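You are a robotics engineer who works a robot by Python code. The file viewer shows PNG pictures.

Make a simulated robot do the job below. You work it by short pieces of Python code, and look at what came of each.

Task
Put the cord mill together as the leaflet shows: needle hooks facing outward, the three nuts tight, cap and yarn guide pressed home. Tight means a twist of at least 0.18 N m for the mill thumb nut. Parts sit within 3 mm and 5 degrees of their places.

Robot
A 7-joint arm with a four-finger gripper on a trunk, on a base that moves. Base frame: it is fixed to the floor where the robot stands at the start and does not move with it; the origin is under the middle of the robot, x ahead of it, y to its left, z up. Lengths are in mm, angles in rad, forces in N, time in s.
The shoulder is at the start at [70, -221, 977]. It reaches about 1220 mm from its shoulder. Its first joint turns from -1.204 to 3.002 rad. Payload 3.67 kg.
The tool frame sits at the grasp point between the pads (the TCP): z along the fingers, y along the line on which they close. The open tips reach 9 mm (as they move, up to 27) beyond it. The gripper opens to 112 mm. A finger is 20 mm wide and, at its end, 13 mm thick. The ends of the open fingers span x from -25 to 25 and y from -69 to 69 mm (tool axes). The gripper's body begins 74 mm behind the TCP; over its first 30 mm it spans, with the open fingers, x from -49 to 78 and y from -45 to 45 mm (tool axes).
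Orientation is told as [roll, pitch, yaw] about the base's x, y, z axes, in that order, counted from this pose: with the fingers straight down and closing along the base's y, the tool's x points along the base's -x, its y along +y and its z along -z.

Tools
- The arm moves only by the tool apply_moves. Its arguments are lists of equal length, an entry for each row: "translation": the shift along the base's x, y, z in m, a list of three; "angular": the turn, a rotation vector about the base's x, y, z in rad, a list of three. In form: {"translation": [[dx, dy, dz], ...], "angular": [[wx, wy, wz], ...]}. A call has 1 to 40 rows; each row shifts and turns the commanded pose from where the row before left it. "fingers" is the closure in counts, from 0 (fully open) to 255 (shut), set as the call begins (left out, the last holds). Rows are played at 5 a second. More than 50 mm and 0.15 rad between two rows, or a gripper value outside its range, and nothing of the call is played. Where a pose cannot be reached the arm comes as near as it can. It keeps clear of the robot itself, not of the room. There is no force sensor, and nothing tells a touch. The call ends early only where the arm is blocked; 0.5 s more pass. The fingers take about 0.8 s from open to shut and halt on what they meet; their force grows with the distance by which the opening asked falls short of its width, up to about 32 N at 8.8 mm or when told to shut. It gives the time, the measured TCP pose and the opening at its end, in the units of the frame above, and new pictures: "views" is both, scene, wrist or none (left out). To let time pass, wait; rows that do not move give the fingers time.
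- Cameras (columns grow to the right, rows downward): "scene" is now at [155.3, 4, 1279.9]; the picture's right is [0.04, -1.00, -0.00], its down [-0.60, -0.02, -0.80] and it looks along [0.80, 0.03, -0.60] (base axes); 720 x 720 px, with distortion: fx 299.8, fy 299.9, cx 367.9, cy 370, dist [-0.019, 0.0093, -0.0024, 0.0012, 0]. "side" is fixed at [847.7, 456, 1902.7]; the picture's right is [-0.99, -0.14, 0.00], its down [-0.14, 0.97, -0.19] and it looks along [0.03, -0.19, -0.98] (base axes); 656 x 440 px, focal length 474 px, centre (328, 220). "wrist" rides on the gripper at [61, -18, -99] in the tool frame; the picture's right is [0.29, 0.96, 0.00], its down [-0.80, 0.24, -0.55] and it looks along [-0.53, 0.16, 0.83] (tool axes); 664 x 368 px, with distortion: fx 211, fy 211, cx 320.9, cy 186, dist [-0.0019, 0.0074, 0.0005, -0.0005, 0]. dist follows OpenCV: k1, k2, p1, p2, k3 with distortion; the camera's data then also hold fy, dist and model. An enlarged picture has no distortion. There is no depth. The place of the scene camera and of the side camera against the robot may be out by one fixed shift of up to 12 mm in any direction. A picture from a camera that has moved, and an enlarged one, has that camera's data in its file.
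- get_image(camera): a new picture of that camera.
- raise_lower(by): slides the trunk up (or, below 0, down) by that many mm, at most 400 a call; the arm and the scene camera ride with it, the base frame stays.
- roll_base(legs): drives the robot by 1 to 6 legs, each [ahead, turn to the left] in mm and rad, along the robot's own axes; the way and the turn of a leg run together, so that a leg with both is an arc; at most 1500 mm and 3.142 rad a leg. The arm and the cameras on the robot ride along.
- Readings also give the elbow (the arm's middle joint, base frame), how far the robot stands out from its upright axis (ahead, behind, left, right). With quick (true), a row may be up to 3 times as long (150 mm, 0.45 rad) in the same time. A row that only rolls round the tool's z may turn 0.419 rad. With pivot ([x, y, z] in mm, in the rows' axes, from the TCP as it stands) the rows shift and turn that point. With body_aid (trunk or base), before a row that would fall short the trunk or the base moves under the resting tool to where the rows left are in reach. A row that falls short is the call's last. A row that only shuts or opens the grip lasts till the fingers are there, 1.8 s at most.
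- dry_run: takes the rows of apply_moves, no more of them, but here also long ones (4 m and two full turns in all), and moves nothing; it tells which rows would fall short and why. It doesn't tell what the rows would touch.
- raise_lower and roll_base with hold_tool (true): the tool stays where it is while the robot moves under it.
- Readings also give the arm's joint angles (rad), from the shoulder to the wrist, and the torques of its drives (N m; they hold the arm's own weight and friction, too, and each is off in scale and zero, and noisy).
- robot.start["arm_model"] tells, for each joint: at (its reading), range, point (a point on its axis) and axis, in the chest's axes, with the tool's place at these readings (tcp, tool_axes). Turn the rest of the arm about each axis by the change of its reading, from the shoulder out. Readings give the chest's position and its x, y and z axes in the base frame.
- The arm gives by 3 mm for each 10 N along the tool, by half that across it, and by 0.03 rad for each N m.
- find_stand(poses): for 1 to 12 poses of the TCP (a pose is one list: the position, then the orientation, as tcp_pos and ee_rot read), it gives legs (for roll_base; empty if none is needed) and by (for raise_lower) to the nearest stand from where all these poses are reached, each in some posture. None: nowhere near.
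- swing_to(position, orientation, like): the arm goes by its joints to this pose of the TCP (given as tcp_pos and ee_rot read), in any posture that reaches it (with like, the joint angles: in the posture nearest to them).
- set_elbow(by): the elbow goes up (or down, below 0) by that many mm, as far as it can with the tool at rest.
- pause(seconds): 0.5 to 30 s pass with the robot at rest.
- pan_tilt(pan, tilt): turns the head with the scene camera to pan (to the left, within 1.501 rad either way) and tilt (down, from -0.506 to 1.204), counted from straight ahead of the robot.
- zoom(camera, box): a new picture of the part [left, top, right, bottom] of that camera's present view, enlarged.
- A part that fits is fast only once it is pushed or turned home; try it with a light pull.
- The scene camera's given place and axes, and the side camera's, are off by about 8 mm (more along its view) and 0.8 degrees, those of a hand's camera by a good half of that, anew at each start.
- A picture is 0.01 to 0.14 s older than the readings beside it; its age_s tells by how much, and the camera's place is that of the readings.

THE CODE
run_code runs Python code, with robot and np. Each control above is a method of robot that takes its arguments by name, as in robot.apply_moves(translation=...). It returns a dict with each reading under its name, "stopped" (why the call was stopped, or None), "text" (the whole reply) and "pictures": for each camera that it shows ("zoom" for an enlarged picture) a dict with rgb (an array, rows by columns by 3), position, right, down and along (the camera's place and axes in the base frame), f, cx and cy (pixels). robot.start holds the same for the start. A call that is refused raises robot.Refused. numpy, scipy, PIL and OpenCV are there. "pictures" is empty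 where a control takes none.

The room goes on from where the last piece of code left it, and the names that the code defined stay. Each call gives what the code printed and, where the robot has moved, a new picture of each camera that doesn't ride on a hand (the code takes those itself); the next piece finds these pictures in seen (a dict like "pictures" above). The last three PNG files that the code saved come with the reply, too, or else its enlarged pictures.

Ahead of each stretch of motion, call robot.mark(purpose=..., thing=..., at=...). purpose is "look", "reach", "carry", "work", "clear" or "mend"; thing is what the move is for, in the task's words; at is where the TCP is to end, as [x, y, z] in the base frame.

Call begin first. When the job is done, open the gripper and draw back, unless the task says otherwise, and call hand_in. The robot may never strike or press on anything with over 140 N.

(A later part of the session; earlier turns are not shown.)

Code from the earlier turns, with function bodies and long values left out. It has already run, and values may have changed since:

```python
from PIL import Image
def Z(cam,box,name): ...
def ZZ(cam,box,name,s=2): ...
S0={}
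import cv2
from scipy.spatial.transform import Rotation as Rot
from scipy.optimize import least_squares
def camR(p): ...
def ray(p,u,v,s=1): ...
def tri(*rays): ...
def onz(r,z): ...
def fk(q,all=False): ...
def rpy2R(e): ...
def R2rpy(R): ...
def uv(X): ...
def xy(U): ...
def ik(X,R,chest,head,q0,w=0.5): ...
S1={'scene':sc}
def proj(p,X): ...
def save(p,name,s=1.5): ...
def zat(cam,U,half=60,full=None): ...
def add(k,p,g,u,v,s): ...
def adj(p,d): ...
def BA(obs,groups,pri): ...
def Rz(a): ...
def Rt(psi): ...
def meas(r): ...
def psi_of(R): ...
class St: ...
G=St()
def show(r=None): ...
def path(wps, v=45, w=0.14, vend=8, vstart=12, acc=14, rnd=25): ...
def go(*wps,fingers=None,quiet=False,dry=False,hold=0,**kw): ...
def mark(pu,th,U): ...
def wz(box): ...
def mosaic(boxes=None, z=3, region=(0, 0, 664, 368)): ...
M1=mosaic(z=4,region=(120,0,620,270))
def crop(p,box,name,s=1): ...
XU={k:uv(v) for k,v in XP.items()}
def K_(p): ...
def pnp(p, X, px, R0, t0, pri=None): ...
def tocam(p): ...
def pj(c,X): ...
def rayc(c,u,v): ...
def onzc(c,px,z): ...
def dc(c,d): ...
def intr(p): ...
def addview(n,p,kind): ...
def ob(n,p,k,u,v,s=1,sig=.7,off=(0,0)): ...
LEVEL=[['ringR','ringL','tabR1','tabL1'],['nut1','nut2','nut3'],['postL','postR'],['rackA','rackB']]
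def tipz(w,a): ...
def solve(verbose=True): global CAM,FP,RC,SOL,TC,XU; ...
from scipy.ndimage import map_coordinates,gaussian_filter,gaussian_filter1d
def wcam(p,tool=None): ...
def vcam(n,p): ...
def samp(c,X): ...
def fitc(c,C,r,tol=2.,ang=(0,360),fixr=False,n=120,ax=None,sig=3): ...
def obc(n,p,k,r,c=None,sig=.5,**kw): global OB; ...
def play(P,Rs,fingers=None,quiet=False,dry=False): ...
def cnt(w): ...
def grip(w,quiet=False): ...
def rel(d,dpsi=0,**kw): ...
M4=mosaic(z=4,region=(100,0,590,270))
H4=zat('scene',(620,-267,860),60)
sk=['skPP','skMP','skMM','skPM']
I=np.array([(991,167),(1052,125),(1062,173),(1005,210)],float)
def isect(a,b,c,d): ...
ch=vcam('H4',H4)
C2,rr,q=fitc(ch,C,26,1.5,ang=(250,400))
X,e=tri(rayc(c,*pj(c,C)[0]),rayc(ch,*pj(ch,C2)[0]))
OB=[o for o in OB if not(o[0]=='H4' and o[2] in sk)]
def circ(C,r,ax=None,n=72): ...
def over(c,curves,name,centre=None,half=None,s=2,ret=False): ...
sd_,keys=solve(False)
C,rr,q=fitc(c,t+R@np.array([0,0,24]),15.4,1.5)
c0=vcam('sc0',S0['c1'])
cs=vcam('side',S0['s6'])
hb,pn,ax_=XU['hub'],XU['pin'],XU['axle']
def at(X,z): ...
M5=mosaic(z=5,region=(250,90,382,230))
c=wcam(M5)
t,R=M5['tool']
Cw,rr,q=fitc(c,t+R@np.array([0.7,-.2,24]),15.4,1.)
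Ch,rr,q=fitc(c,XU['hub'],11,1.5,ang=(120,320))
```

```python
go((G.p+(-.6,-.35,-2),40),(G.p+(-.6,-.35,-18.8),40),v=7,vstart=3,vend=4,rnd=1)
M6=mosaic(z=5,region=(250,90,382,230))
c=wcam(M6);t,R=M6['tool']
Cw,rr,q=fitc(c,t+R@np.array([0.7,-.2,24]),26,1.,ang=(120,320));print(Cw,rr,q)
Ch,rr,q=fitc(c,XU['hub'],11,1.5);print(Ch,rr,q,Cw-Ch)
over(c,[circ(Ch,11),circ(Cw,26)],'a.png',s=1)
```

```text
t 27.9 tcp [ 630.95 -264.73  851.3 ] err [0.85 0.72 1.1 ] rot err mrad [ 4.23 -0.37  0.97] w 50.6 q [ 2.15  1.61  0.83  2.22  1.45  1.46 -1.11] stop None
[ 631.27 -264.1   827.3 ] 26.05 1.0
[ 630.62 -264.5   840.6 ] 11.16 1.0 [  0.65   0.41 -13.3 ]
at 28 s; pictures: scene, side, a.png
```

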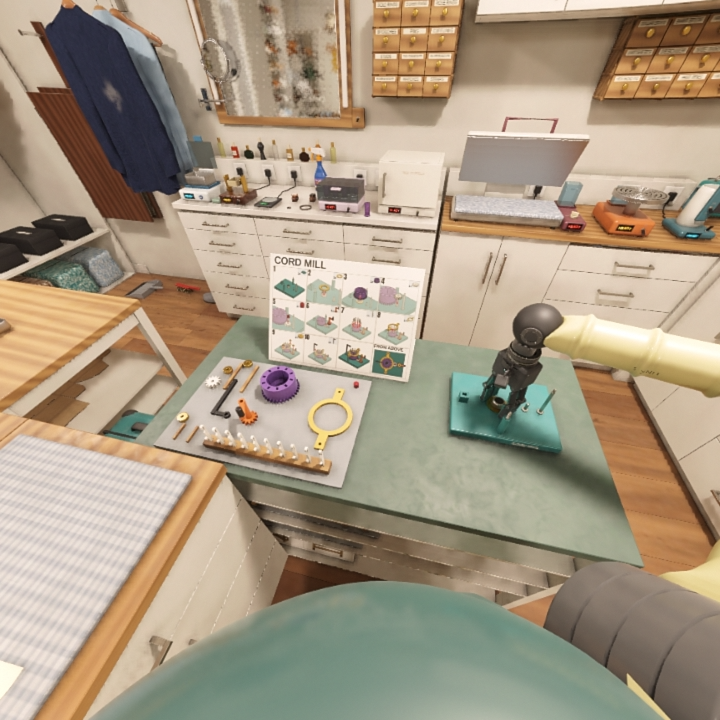

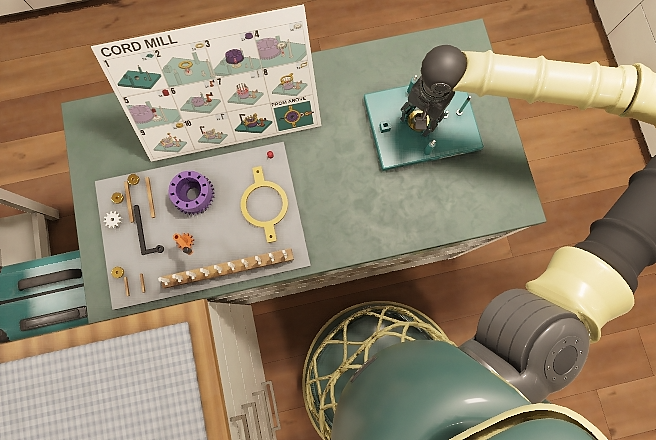

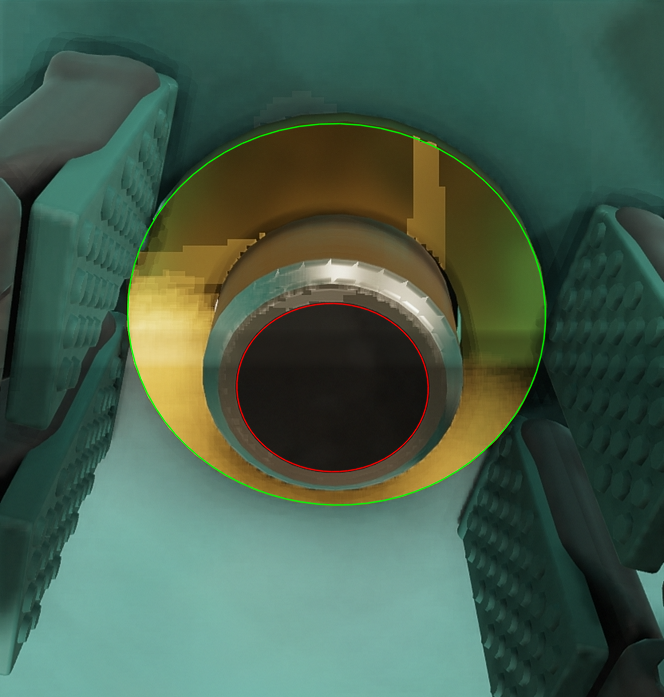

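```python
def polar(c,C,r0,r1,n=1440,dr=.1):
    a=np.linspace(0,2*np.pi,n,endpoint=False);rr=np.arange(r0,r1,dr)
    return samp(c,np.array(C)+np.stack([np.outer(rr,np.cos(a)),np.outer(rr,np.sin(a)),np.zeros((len(rr),n))],-1))
def topview(c,C,half,res=.1,name=None):
    # picture of the plane z=C[2], u to the right, v upward
    hu,hv=(half,half) if np.isscalar(half) else half
    U,V=np.meshgrid(np.arange(-hu,hu,res),np.arange(hv,-hv,-res));im=np.nan_to_num(samp(c,np.array(C)+np.stack([U,V,0*U],-1))).astype(np.uint8)
    if name: Image.fromarray(im).save(name)
    return im
def phase(sig,N,a=None):
    a=np.linspace(0,2*np.pi,len(sig),endpoint=False) if a is None else a;ok=~np.isnan(sig);z=np.sum((sig[ok]-sig[ok].mean())*np.exp(1j*N*a[ok]))/ok.sum()
    return round(float(np.degrees(np.angle(z))/N),2),round(float(abs(z)),2)
obc('side',S0['s8'],'cyl',28,sig=.3,tol=1.5);obc('sc1',S1['b'],'cyl',28,sig=.3,tol=1.5);obc('M1',M1,'cyl',28,tol=1.5);obc('sc0',S0['c2'],'cyl',28,sig=.4,tol=1.5)
sd_,keys=solve(False)
cs=vcam('side',S0['s8']);C=XU['cyl'];print(C,fitc(cs,C,44,1.5))
print('slots',phase(-polar(cs,C,33,39).mean((0,2)),10))
c1=vcam('M1',M1);Cg=at(C,816.5)
a=np.linspace(0,2*np.pi,1440,endpoint=False);m=(a>np.radians(45))&(a<np.radians(135))
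sg=polar(c1,Cg,48,50)[...,2].mean(0)-polar(c1,Cg,48,50)[...,1].mean(0)
print([(N,phase(sg[m],N,a[m])) for N in (30,31,32,33,34)])
ims=[topview(cs,C,56,.2),topview(c1,Cg,56,.2)]
p=robot.zoom(camera='scene',box=[372,343,412,383])['pictures']['zoom']
Image.fromarray(np.hstack(ims+[cv2.resize(p['rgb'],(560,560))])).save('a.png')
```

```text
side cyl [ 0.11 -0.25  0.  ] 28.93 0.95
sc1 cyl [ 0.24 -0.38  0.  ] 28.88 0.72
M1 cyl [ 0.26 -1.32  0.  ] 29.18 0.86
sc0 cyl [ 1.19 -0.19  0.  ] 28.91 0.57
rms 0.78 bad [('H2', 'tabL0', np.float64(2.6)), ('side', 'skPP', np.float64(2.7))]
TC [ 57.17 -14.86 -95.55] +- [0.39 0.34 0.6 ] rot [-4.22 -3.63  7.61] +- [2.24 2.45 1.52] finger [-1.01 -0.4   0.15  0.25] [5.13 0.21 0.18 0.2 ]
[1195.08 -206.76  851.82] (array([1195.1 , -206.75,  851.82]), np.float64(44.91), 0.87)
slots (4.43, 24.38)
[(30, (-4.03, 3.92)), (31, (-0.66, 5.23)), (32, (2.44, 5.72)), (33, (5.36, 5.26)), (34, (-2.38, 4.04))]
at 28 s; pictures: a.png
```

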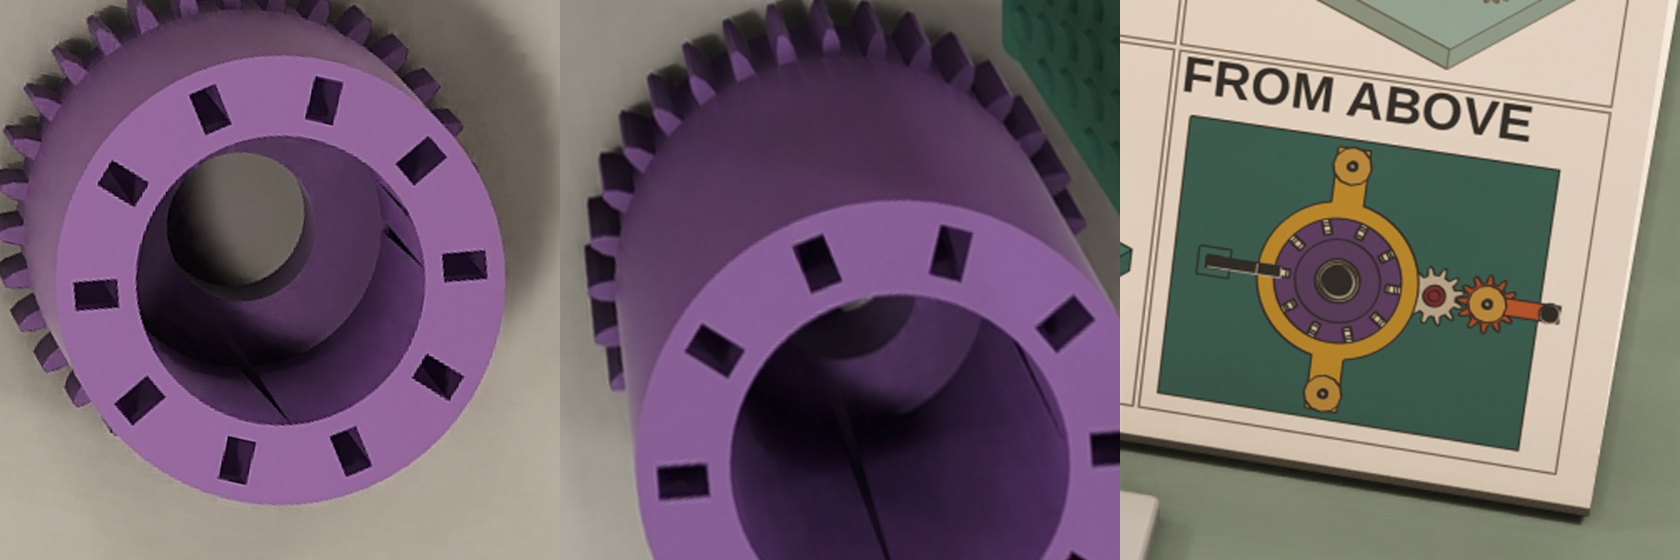

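```python
def go(*wps,fingers=None,quiet=False,dry=False,hold=0,pre=0,**kw):
    P,ps=path(list(wps),**kw);P=[G.p]*pre+list(P)+[P[-1]]*hold;ps=[G.psi]*pre+list(ps)+[ps[-1]]*hold
    r=play(P,[G.tilt@Rt(a) for a in ps],fingers,quiet,dry)
    if not dry: G.psi=ps[-1]
    return r
mark('clear','washer',G.p+(0,0,0))
grip(60,True)
mark('reach','needle cylinder',(1195,-207,848))
p0=G.p.copy()
go((at(p0,945),40),((1193,-207.5,950),20),((1193,-207.5,880),20),fingers=cnt(106),rnd=55)
M7=mosaic(z=4,region=(150,40,560,290))
c=wcam(M7);C,rr,q=fitc(c,XU['cyl'],29,2.5);print(C,rr,q,'slots',phase(-polar(c,C,34,40).mean((0,2)),10))
over(c,[circ(C,29),circ(C,45)],'a.png',s=.8)
H7=zat('scene',(630,-266,850),60);save(H7,'b.png',1)
```

```text
t 33.3 tcp [1192.8  -207.52  879.8 ] err [-0.2  -0.02 -0.2 ] rot err mrad [-0.6  -1.28  2.03] w 106.0 q [ 1.85  0.39  1.1   1.73  1.79  1.19 -0.15] stop None
[1194.29 -206.03  851.82] 29.36 0.31 slots (14.37, 3.43)
at 33 s; pictures: scene, side, a.png, b.png
```

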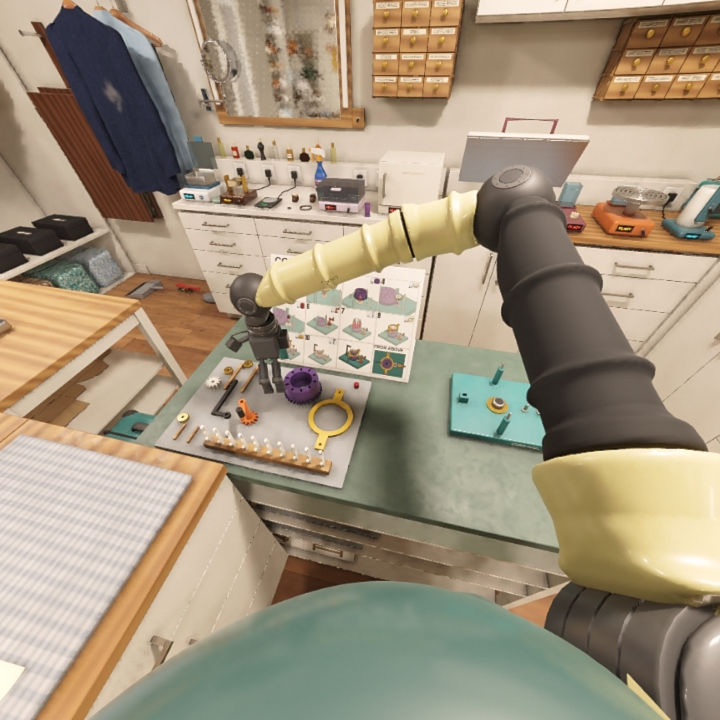

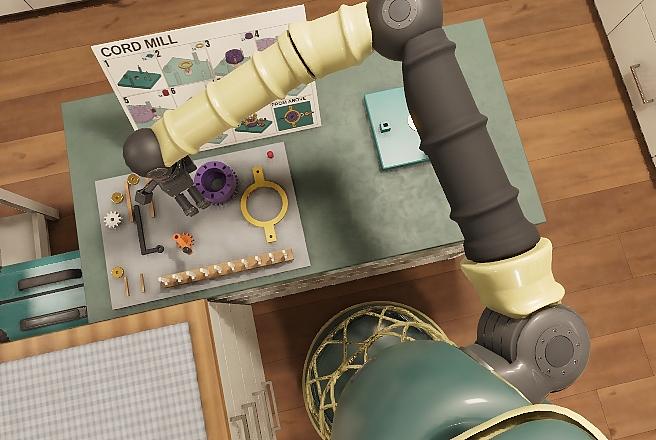

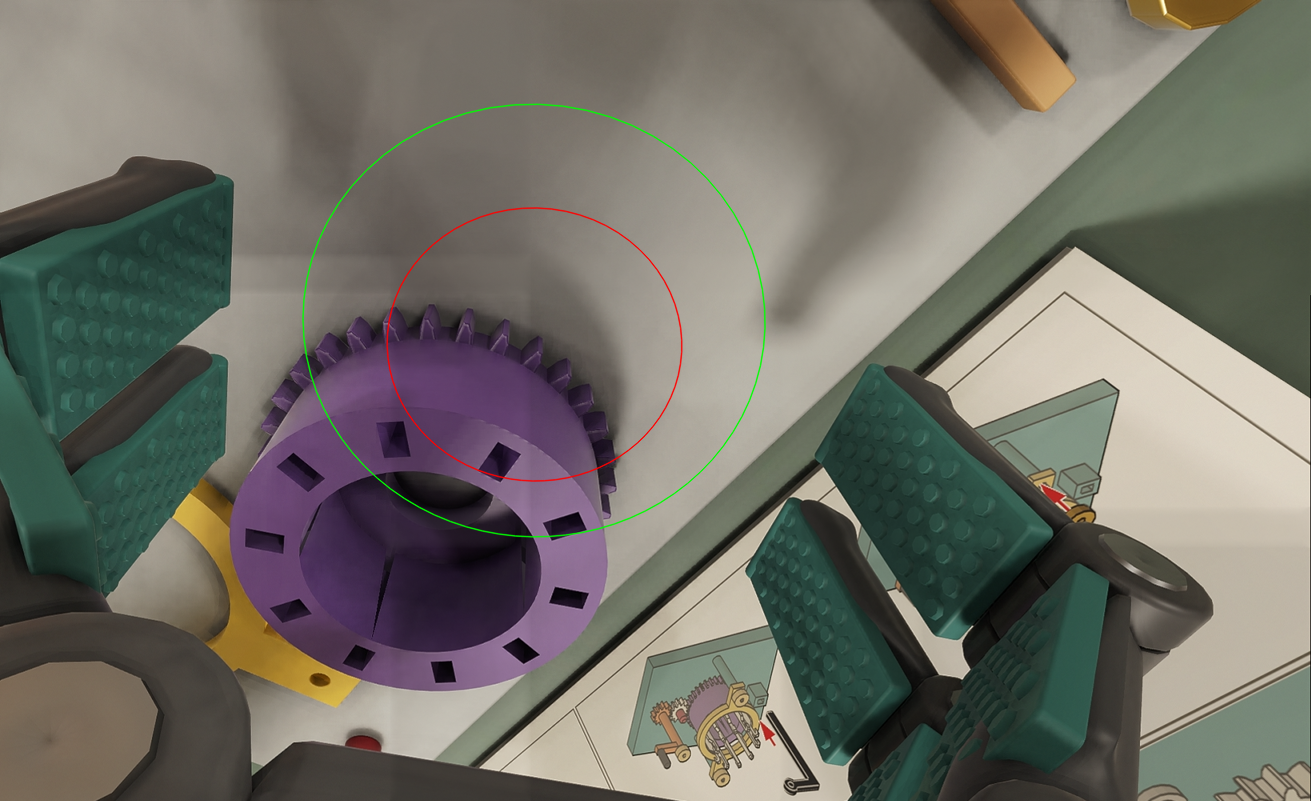

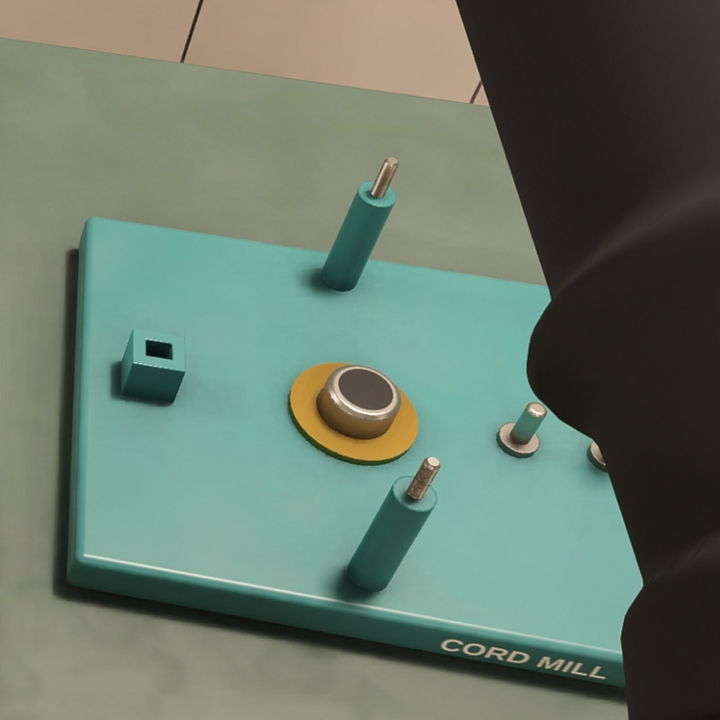

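```python
g=onzc(c,np.array([420,548])/.8,851.8)[0];C,rr,q=fitc(c,g,29,4);print(C,rr,q,fitc(c,C,45,1.5),'slots',phase(-polar(c,C,34,40).mean((0,2)),10))
Cw=C
ps_=zat('side',C,55);cs=vcam('side',ps_);Cs,rr,q=fitc(cs,C,29,3);print('side',Cs,rr,q,phase(-polar(cs,Cs,34,40).mean((0,2)),10))
ph=zat('scene',(1110,-170,830),60);ch=vcam('sc1',ph);Ch,rr,q=fitc(ch,C,29,3);print('head',Ch,rr,q,phase(-polar(ch,Ch,34,40).mean((0,2)),10))
Cg=at(Cw,816.5);a=np.linspace(0,2*np.pi,1440,endpoint=False);m=(a<np.radians(35))|(a>np.radians(325))
P_=polar(c,Cg,48,50);sg=P_[...,2].mean(0)-P_[...,1].mean(0);print('teeth',phase(sg[m],32,a[m]))
over(ch,[circ(Ch,45),circ(XU['cyl'],45),circ(XU['ringL'],3.5),circ(XU['ringR'],3.5),circ(XU['cap'],4),circ(XU['crank'],4)],'a.png',s=1.5)
ph2=zat('scene',(1330,-150,830),60);over(vcam('sc1',ph2),[circ(XU[k],4) for k in('nut1','nut2','nut3','idler','eye','crank','knob')],'b.png',s=1.2)
```

```text
[1132.9  -216.31  851.8 ] 29.19 0.95 (array([1132.89, -216.34,  851.8 ]), np.float64(45.31), 0.92) slots (3.61, 17.74)
side [1134.89 -216.86  851.8 ] 28.94 0.97 (3.73, 13.2)
head [1133.82 -214.74  851.8 ] 28.77 0.9 (3.66, 15.44)
teeth (2.06, 4.94)
at 33 s; pictures: a.png, b.png
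```

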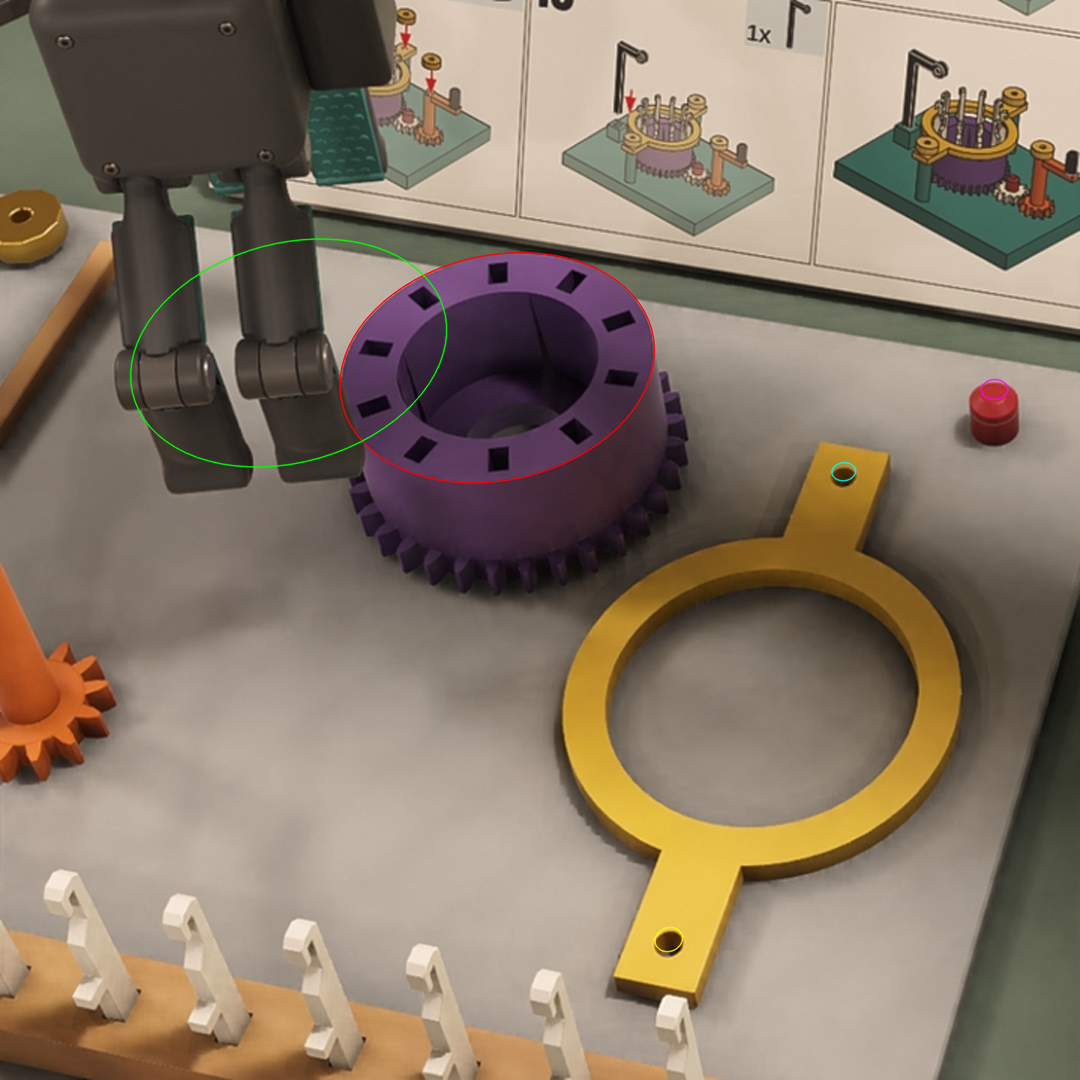

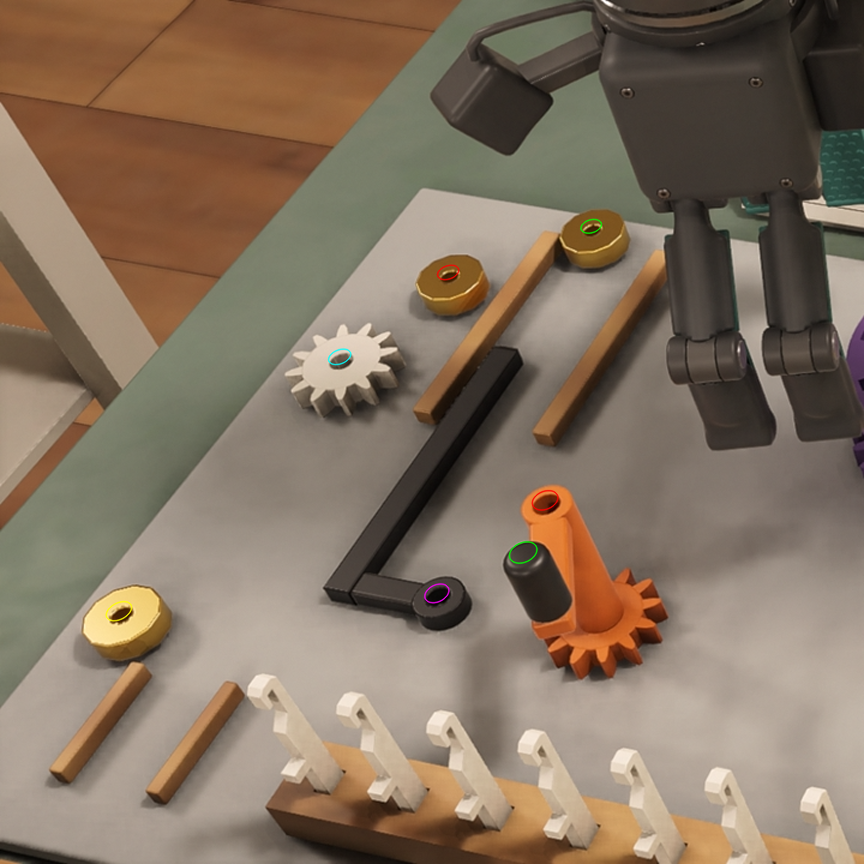

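```python
mark('reach','needle cylinder',(1133.6,-216,848))
go(((1133.4,-216.2,880),20),((1133.4,-216.2,849),20),v=30,rnd=14)
M8=mosaic(z=3.5,region=(170,60,500,270))
c=wcam(M8);C,rr,q=fitc(c,(1133.6,-216,852.3),29,3);t,R=M8['tool'];print(C,rr,q,R.T@(C-t),'slots',phase(-polar(c,C,34,40).mean((0,2)),10))
over(c,[circ(C,29),circ(C,45)],'a.png',s=.8)
```

```text
t 35.2 tcp [1133.86 -214.11  848.8 ] err [ 0.46  2.09 -0.2 ] rot err mrad [-0.6  -1.28  2.03] w 106.0 q [ 1.85  0.49  1.05  1.83  1.72  1.14 -0.14] stop None
[1133.14 -215.89  852.3 ] 28.98 0.92 [-1.28  1.42 -3.5 ] slots (3.62, 14.99)
at 35 s; pictures: scene, side, a.png
```

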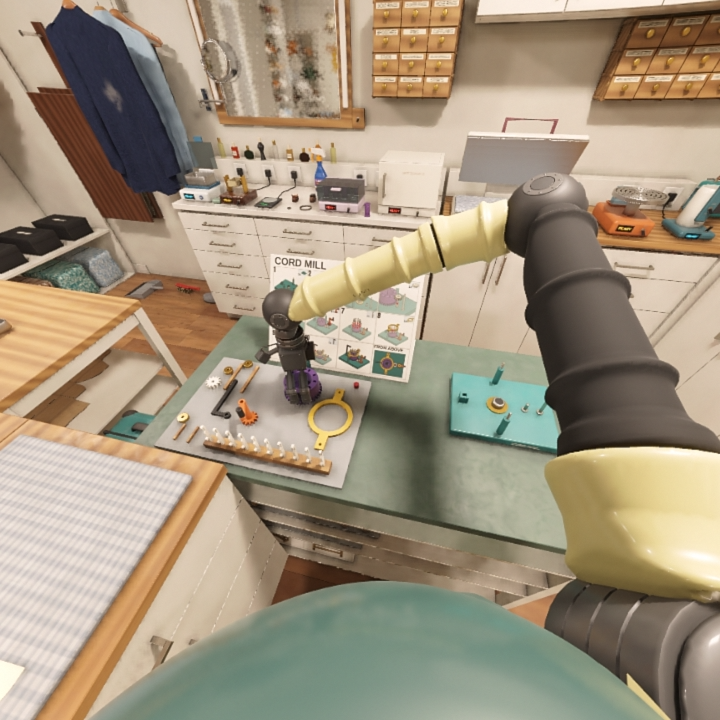

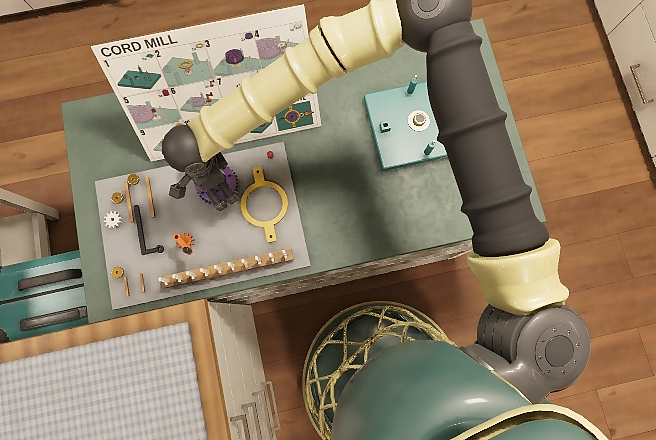

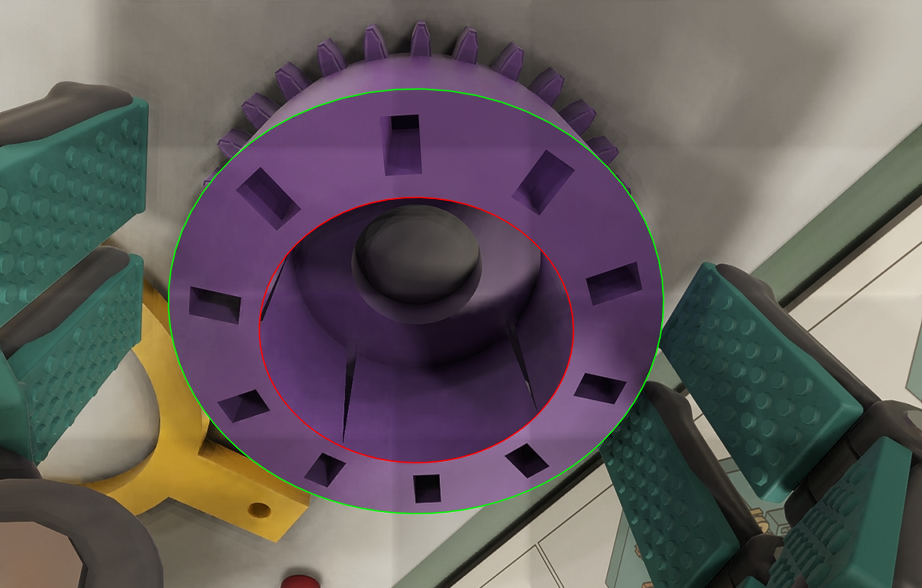

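```python
grip(80)
mark('carry','needle cylinder',(631,-266,868))
p0=G.p.copy()
go((at(p0,965),20),((631,-265.5,968),52.3),((631,-265.5,889),52.3),rnd=45)
M9=mosaic(z=4,region=(120,0,600,270))
c=wcam(M9);t,R=M9['tool'];C,rr,q=fitc(c,t+R@np.array([0,0,-3.5]),29,2.5);print(C,rr,q,R.T@(C-t),'slots',phase(-polar(c,C,34,40).mean((0,2)),10))
over(c,[circ(C,29),circ(XU['hub'],11),np.array([XU[k] for k in sk+sk[:1]]),circ(at(XU['postL'],877.5),8)],'a.png',s=.7)
H9=zat('scene',(625,-266,860),60);save(H9,'b.png',1.3)
```

```text
t 36.0 tcp [1133.7  -214.27  849.2 ] err [0.3  1.93 0.2 ] rot err mrad [-2.48 -1.97  2.03] w 89.6 q [ 1.85  0.49  1.05  1.83  1.72  1.14 -0.14] stop None
t 39.9 tcp [ 631.41 -264.37  888.2 ] err [ 0.41  1.13 -0.8 ] rot err mrad [ 0.54 -4.21 -0.72] w 89.6 q [ 2.19  1.62  0.88  2.24  1.5   1.53 -1.32] stop None
[ 630.67 -265.03  891.7 ] 28.84 0.95 [-0.97 -0.17 -3.5 ] slots (-0.27, 19.29)
at 40 s; pictures: scene, side, a.png, b.png
```

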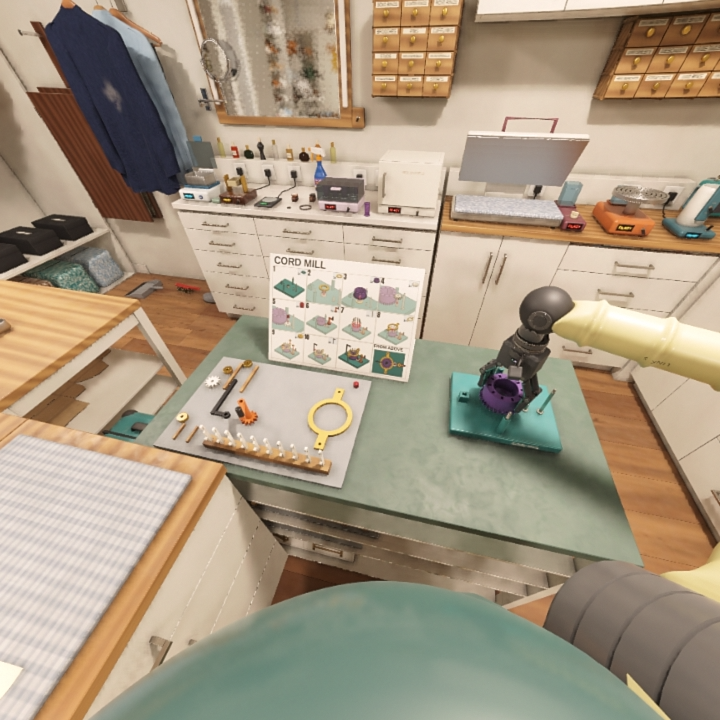

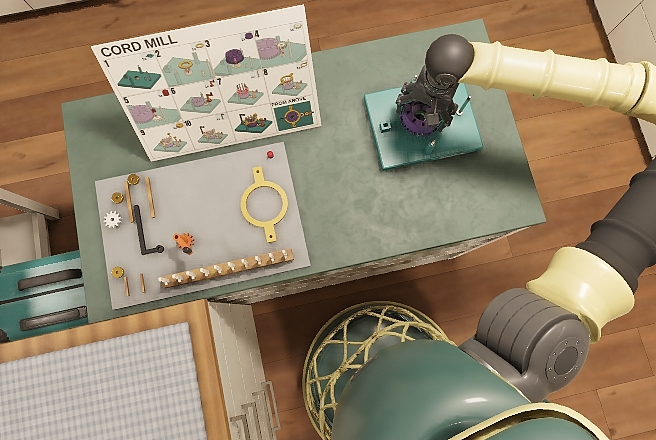

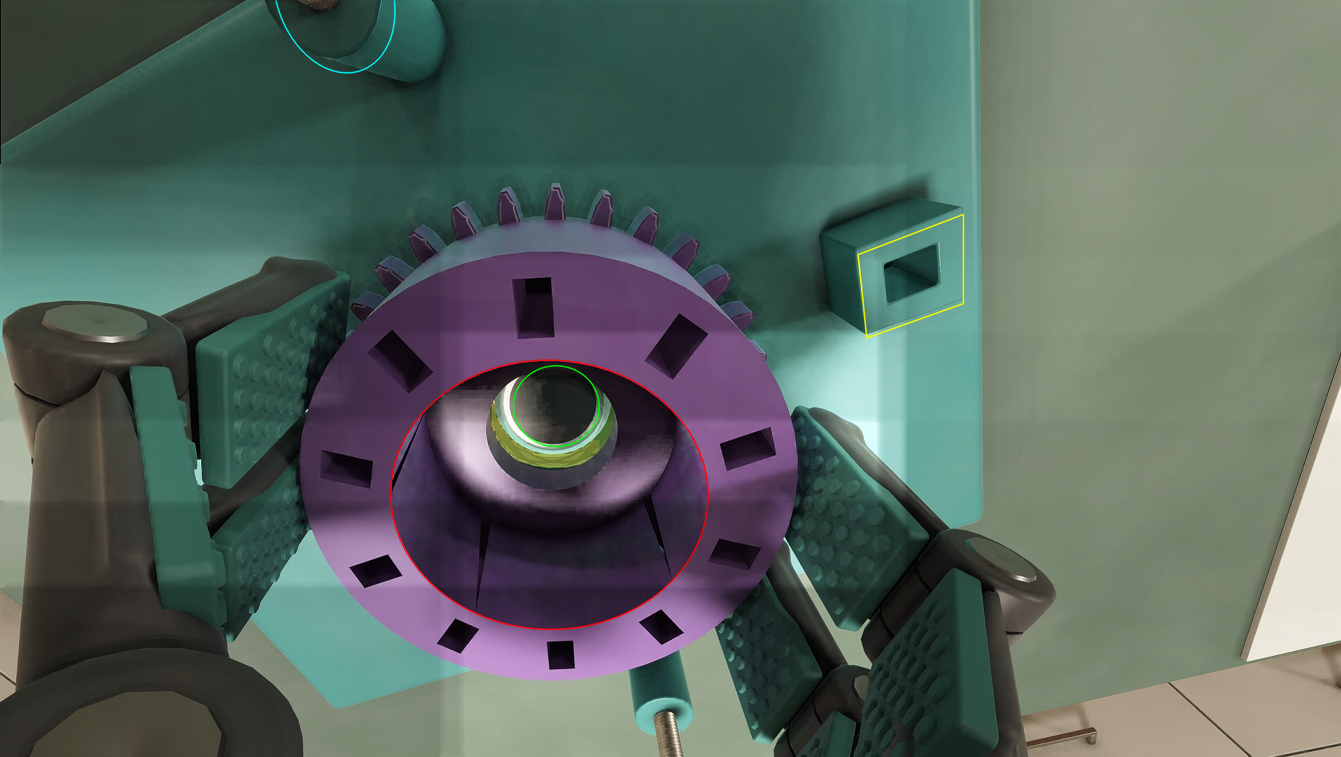

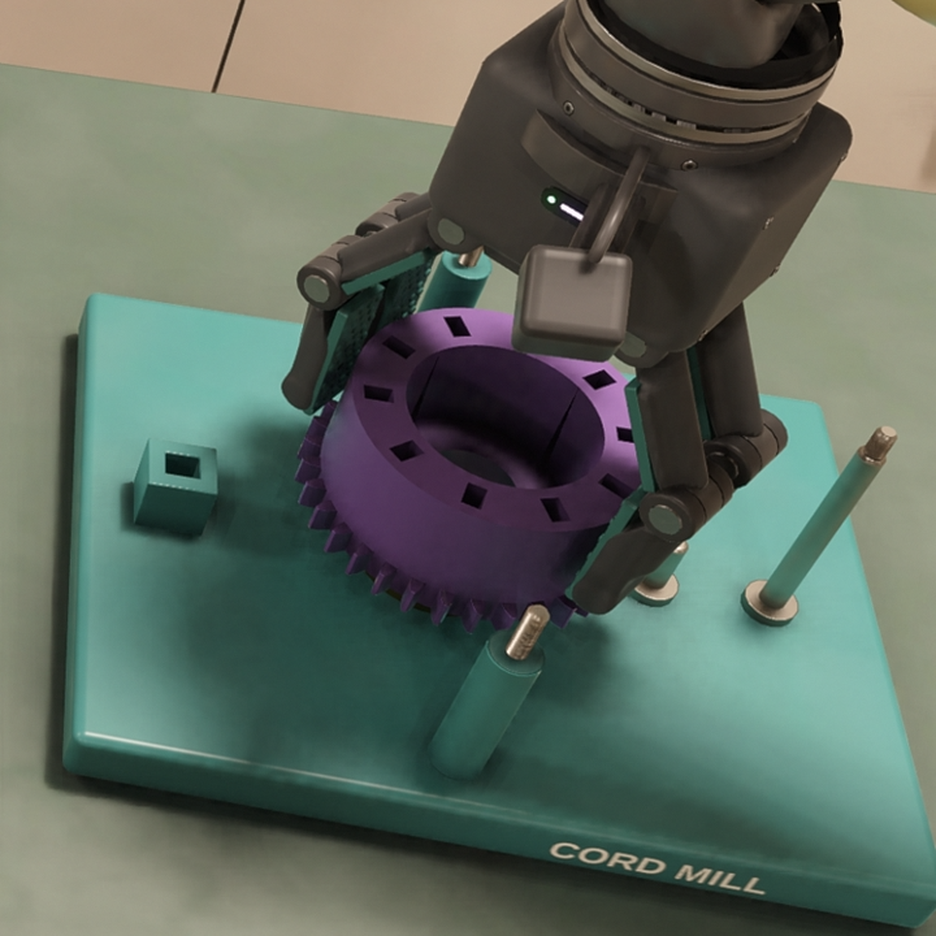

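```python
def m_seg(A,B,up=(0,0,1),step=.6,trim=.8):
    A,B=np.array(A,float),np.array(B,float);L=np.linalg.norm(B-A);d=(B-A)/L;n=np.cross(d,up);n/=np.linalg.norm(n)
    s=np.linspace(trim,L-trim,max(2,int((L-2*trim)/step)));return np.c_[A+np.outer(s,d),np.tile(n,(len(s),1))]
def m_poly(P,**kw): return np.vstack([m_seg(P[i],P[(i+1)%len(P)],**kw) for i in range(len(P))])
def m_circ(C,r,ang=(0,360),step=.8):
    a=np.radians(np.linspace(*ang,int(np.radians(ang[1]-ang[0])*r/step),endpoint=False));d=np.c_[np.cos(a),np.sin(a),0*a];return np.c_[np.array(C)+r*d,d]
def rect(C,a,b,ang=0):
    return np.array(C)+np.array([[a,b,0],[-a,b,0],[-a,-b,0],[a,-b,0]])/2@Rz(np.radians(ang)).T
def edges(c,M,tol,pol=0):
    # strongest picture edge near each model point, searched across the line in the picture
    P,N=M[:,:3],M[:,3:6];q=pj(c,P);T=np.cross(N,(0,0,1)) if M.shape[1]==6 else M[:,6:9]
    tq=pj(c,P+.1*T)-q;tq/=np.linalg.norm(tq,axis=1)[:,None];nq=np.c_[tq[:,1],-tq[:,0]];nq*=np.sign(np.sum(nq*(pj(c,P+.1*N)-q),1))[:,None]
    sc=c['f']/np.median((P-c['t'])@c['R'][2]);h=max(tol*sc,1.5)+2;ss=np.arange(-h,h+.01,.25);im=c['rgb'].astype(np.float32) if 'f32' not in c else c['f32']
    I=0
    for o in(-1,0,1):
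        Q=q[:,None]+nq[:,None]*ss[None,:,None]+o*tq[:,None]
        I=I+np.stack([map_coordinates(im[...,k],[Q[...,1],Q[...,0]],order=1,cval=np.nan) for k in range(3)],-1)/3
    D=gaussian_filter1d(np.sqrt(I+4),4,axis=1,order=1);g=np.linalg.norm(D,axis=2)
    if pol: g=g*(np.sign(D.sum(2))==pol)
    ok=~np.isnan(g).any(1);g=np.nan_to_num(g);g[:,:7]=0;g[:,-7:]=0;j=g.argmax(1);ok&=(j>7)&(j<len(ss)-8)&(g.max(1)>.012)
    return q+nq*ss[j][:,None],nq,ok,sc
def fitm(c,M,C,pri,tols=(2,1,.4),pol=0):
    # rigid motion (about C) of the model that fits the picture; returns x, share of points that fit
    C=np.array(C,float);x=np.zeros(6);pri=np.array(pri,float);c=dict(c,f32=c['rgb'].astype(np.float32))
    def mv(x):
        R=Rot.from_rotvec(x[3:]).as_matrix();O=M.copy();O[:,:3]=(M[:,:3]-C)@R.T+C+x[:3];O[:,3:6]=M[:,3:6]@R.T
        if M.shape[1]>6: O[:,6:9]=M[:,6:9]@R.T
        return O
    for tl in tols:
        E,nq,ok,sc=edges(c,mv(x),tl,pol);sg=max(.7,tl*sc/5)
        def f(y):
            e=np.sum((pj(c,mv(y*pri)[ok,:3])-E[ok])*nq[ok],1)/sg;return np.r_[np.sign(e)*np.sqrt(np.log1p(e*e))*.5,y]
        x=least_squares(f,x/pri).x*pri
    e=np.sum((pj(c,mv(x)[:,:3])-E)*nq,1);return x,round(float(np.mean(ok&(np.abs(e)<max(1.2,.12*sc)))),2)
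def regist(c,M,pri=(1,1,1,.002,.002,.002),**kw):
    x,q=fitm(c,M,c['t'],pri,**kw);R=Rot.from_rotvec(x[3:]).as_matrix()
    return dict(c,t=c['t']-R.T@x[:3],R=c['R']@R),x*[1,1,1,1e3,1e3,1e3],q
PA=np.degrees(np.arctan2(*(XU['sock']-XU['axle'])[1::-1]));print('plate angle',PA,np.degrees(np.arctan2(*(XU['postL']-XU['postR'])[1::-1]))-90)
c4=vcam('M4',M4)
for a_,b_ in ((10.4,8.4),(10.8,8.8),(10,8),(11,8.4)): print(a_,b_,fitm(c4,m_poly(rect(XU['sock'],a_,b_,PA)),XU['sock'],(1,1,.01,1e-4,1e-4,.01),tols=(1,.4)))
for a_,b_ in ((22,19.4),(21.4,19.4),(21,19),(22,20)): print(a_,b_,fitm(c4,m_poly(rect(XU['sock'],a_,b_,PA)),XU['sock'],(1,1,.01,1e-4,1e-4,.01),tols=(1,.4)))
def m_slots(C,ph,a=8.8,b=5.8,r=37,ks=range(10)): return np.vstack([m_poly(rect(np.array(C)+r*Rz(np.radians(ph+36*k))[:,0],a,b,ph+36*k)) for k in ks])
c=wcam(M9);t,R=M9['tool'];C=t+R@np.array([-.6,-.2,-2.9])
for a_,b_,r_ in ((8.8,5.8,37),(8.6,5.6,37),(9,6,37),(8.8,5.8,36.8),(8.8,5.8,37.2)):
    x,q=fitm(c,np.vstack([m_slots(C,-.27,a_,b_,r_),m_circ(C,29)]),C,(1,1,1,.01,.01,.01));print(a_,b_,r_,x*[1,1,1,1e3,1e3,1e3],q)
```

```text
plate angle 0.2571448847130341 0.1380724508479716
10.4 8.4 (array([-0.33,  0.23, -0.  ,  0.  , -0.  , -0.  ]), 0.5)
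10.8 8.8 (array([-0.11, -0.03,  0.  , -0.  , -0.  , -0.  ]), 0.83)
10 8 (array([-0.54,  0.41, -0.  , -0.  ,  0.  , -0.  ]), 0.6)
11 8.4 (array([-0.03,  0.23,  0.  ,  0.  , -0.  , -0.  ]), 0.58)
22 19.4 (array([-0.27, -0.05, -0.  ,  0.  ,  0.  ,  0.02]), 0.61)
21.4 19.4 (array([ 0.03,  0.02, -0.  ,  0.  ,  0.  ,  0.01]), 0.67)
21 19 (array([-0.09, -0.04,  0.  , -0.  , -0.  ,  0.01]), 0.59)
22 20 (array([-0.09, -0.05, -0.  ,  0.  ,  0.  ,  0.  ]), 0.33)
8.8 5.8 37 [-0.33 -0.58  0.15  0.39 -1.11 -2.46] 0.98
8.6 5.6 37 [-0.33 -0.59  0.15  0.36 -0.59 -2.66] 0.95
9 6 37 [-0.35 -0.65  0.03 -0.24 -0.94  0.13] 0.67
8.8 5.8 36.8 [-0.33 -0.58  0.17  0.09 -0.92 -2.51] 0.81
8.8 5.8 37.2 [-0.39 -0.74 -0.11 -0.84 -0.05 -2.52] 0.97
at 40 s; pictures: none, as the robot has not moved
```

```python
PA=0.2
MSK=np.vstack([m_poly(rect(XU['sock'],10.8,8.8,PA)),m_poly(rect(XU['sock'],21.6,19.4,PA))])
c=wcam(M9);cr,x,q=regist(c,np.vstack([MSK,m_circ(XU['hub'],11,(100,360)),m_circ(at(XU['postR'],877.5),8,(0,180))]));print(x,q)
C=cr['t']+(C-c['t'])
x,q=fitm(cr,np.vstack([m_slots(C,-.3,r=37.1),m_circ(C,29)]),C,(1,1,1,.01,.01,.01));C=C+x[:3];bot=C+Rot.from_rotvec(x[3:]).apply((0,0,-46));print(C,x[3:]*1e3,q,'bottom-hub',bot-XU['hub'])
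for dz in(-34,-36): print(dz,fitc(cr,C+(0,0,dz),15.4,1.5,ang=(130,330)))
ch=vcam('H4',H9);ch,x,q=regist(ch,np.vstack([MSK,m_circ(at(XU['axle'],826),7.8,(0,200))]),pri=(.5,.5,.5,.001,.001,.001));print(x,q)
x,q=fitm(ch,m_slots(C,-.3,r=37.1),C,(1,1,.3,.002,.002,.01));print('head',x,q)
```

```text
[-0.33  1.81  1.01 -2.08  0.63  1.1 ] 0.66
[ 630.84 -266.97  889.97] [ 1.87 -1.22 -3.08] 0.97 bottom-hub [-0.53 -1.06  3.28]
-34 (array([ 631.09, -266.47,  855.97]), np.float64(15.28), 0.91)
-36 (array([ 630.72, -267.33,  853.97]), np.float64(15.52), 0.91)
[-0.01  0.18  0.09  0.07  0.95  0.53] 0.97
head [ 0.32 -0.09 -0.04  0.   -0.   -0.  ] 0.88
at 40 s; pictures: none, as the robot has not moved
```

```python
go((G.p+(.4,.8,-2.5),52.6),(G.p+(.4,.8,-18.8),52.6),v=6,vstart=2,vend=3,rnd=1)
H10=zat('scene',(625,-266,860),60);save(H10,'b.png',1.3)
MAX_=m_circ(at(XU['axle'],826),7.8,(0,200))
def headcam(p,M=None):
    ch,x,q=regist(vcam('H4',p),np.vstack([MSK,MAX_]) if M is None else M,pri=(.5,.5,.5,.001,.001,.001));print('headreg',x,q);return ch
ch=headcam(H10);C=at(XU['hub'],871.5)
x,q=fitm(ch,m_slots(C,0,r=37.1),C,(.3,.3,3,.01,.01,.02),tols=(3,1.5,.5));print('head',x[:3],x[3:]*1e3,q,G.r['joint torques'])
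```

```text
t 41.0 tcp [ 631.46 -263.96  870.6 ] err [0.06 0.74 0.4 ] rot err mrad [ 0.79 -0.61  1.05] w 89.6 q [ 2.17  1.62  0.85  2.23  1.48  1.5  -1.33] stop None
headreg [-0.02  0.15  0.07  0.05  0.96  0.6 ] 0.96
head [ 0.86 -0.33  1.05] [-1.38 12.43 -3.01] 0.89 [19.03, -12.75, 25.12, 3.66, 0.22, -0.81, 0.31]
at 41 s; pictures: scene, side, b.png
```

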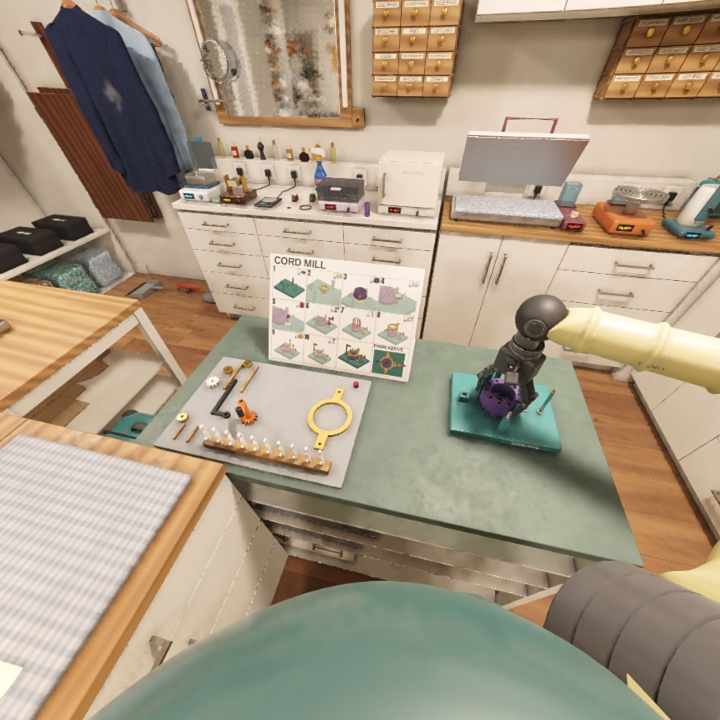

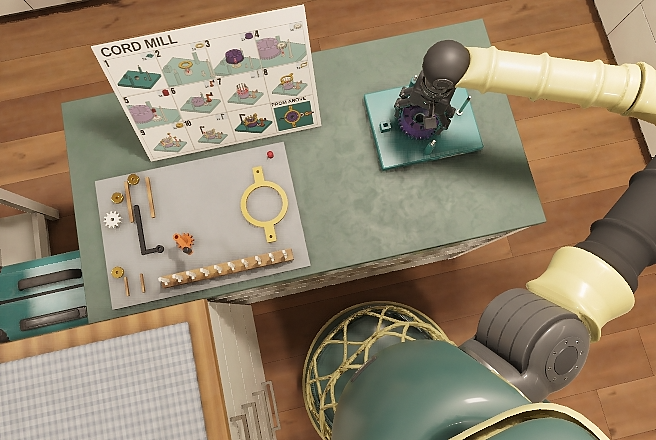

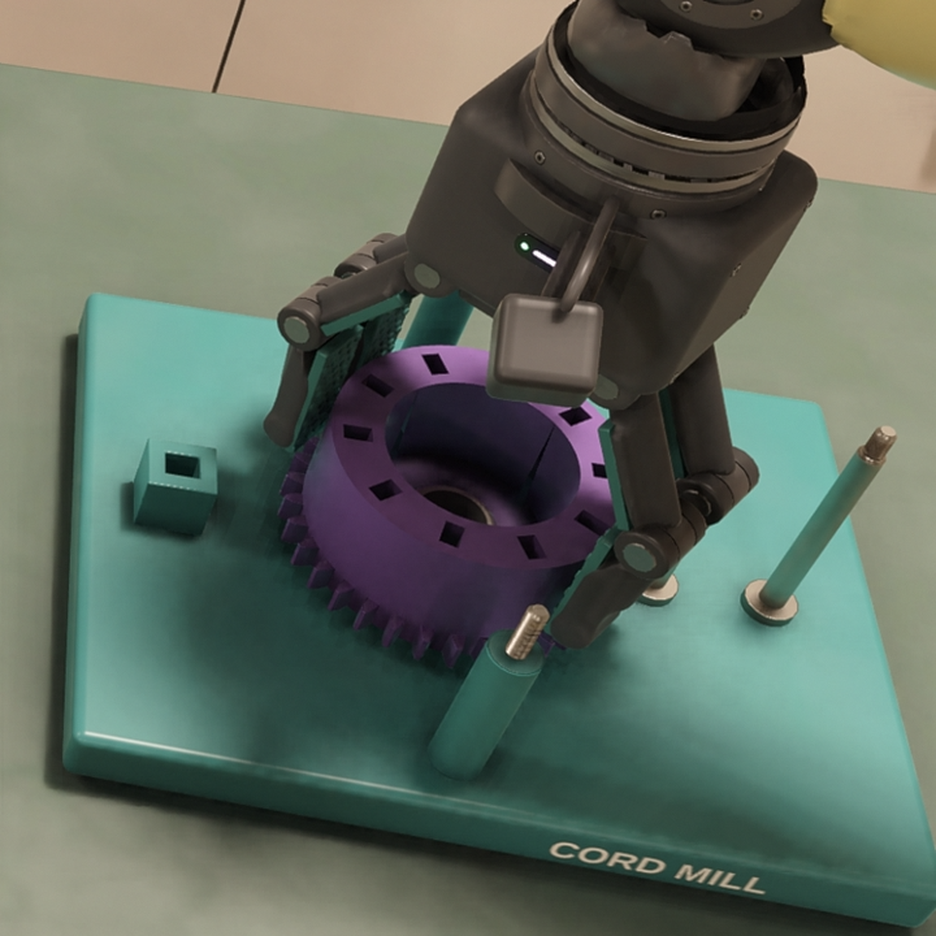

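```python
S2={};S2['far']=zat('side',(1350,-200,815),55);S2['far2']=zat('side',(1320,-90,815),55)
cs=vcam('side',S2['far']);C,rr,q=fitc(cs,XU['idler'],4.3,1.,ang=(0,360));print(XU['idler'],C,rr,q)
P_=polar(cs,XU['idler'],16.5,19.5).mean(2).mean(0);print('idler teeth',phase(P_,12))
im1=topview(cs,(1355,-215,813),(75,80),.16)
cs2=vcam('side',S2['far2']);im2=topview(cs2,(1355,-85,813),(75,80),.16)
def grid(im,C,half,res,st=20):
    im=im.copy()
    for u in range(int(np.ceil((C[0]-half[0])/st))*st,int(C[0]+half[0]),st):
        x=int((u-C[0]+half[0])/res);cv2.line(im,(x,0),(x,im.shape[0]),(0,90,255),1);cv2.putText(im,str(u),(x+2,14),0,.45,(0,0,200),1)
    for v in range(int(np.ceil((C[1]-half[1])/st))*st,int(C[1]+half[1]),st):
        y=int((C[1]+half[1]-v)/res);cv2.line(im,(0,y),(im.shape[1],y),(0,90,255),1);cv2.putText(im,str(v),(2,y-2),0,.45,(0,0,200),1)
    return im
Image.fromarray(np.hstack([grid(im1,(1355,-215),(75,80),.16),grid(im2,(1355,-85),(75,80),.16)])).save('a.png')
ca=vcam('sc1',S1['a']);c1=vcam('side',S0['s1'])
for n,a_,b_ in (('railA',(425,498),(417,682)),('railB',(575,527),(672,627)),('railA far',(592,276),(349,201))):
    print(n,tri(rayc(ca,*((np.array(a_)+.5)/1.5-.5)),rayc(c1,*((np.array(b_)+.5)/2-.5))))
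```

```text
[1386.28 -184.79  816.85] [1386.47 -184.78  816.85] 4.28 0.99
idler teeth (1.67, 32.38)
railA (array([1348.37, -170.48,  813.71]), [0.5, 0.5])
railB (array([1298.63, -170.79,  812.89]), [0.31, 0.31])
railA far (array([1348.47, -270.32,  812.47]), [0.4, 0.4])
at 41 s; pictures: a.png
```

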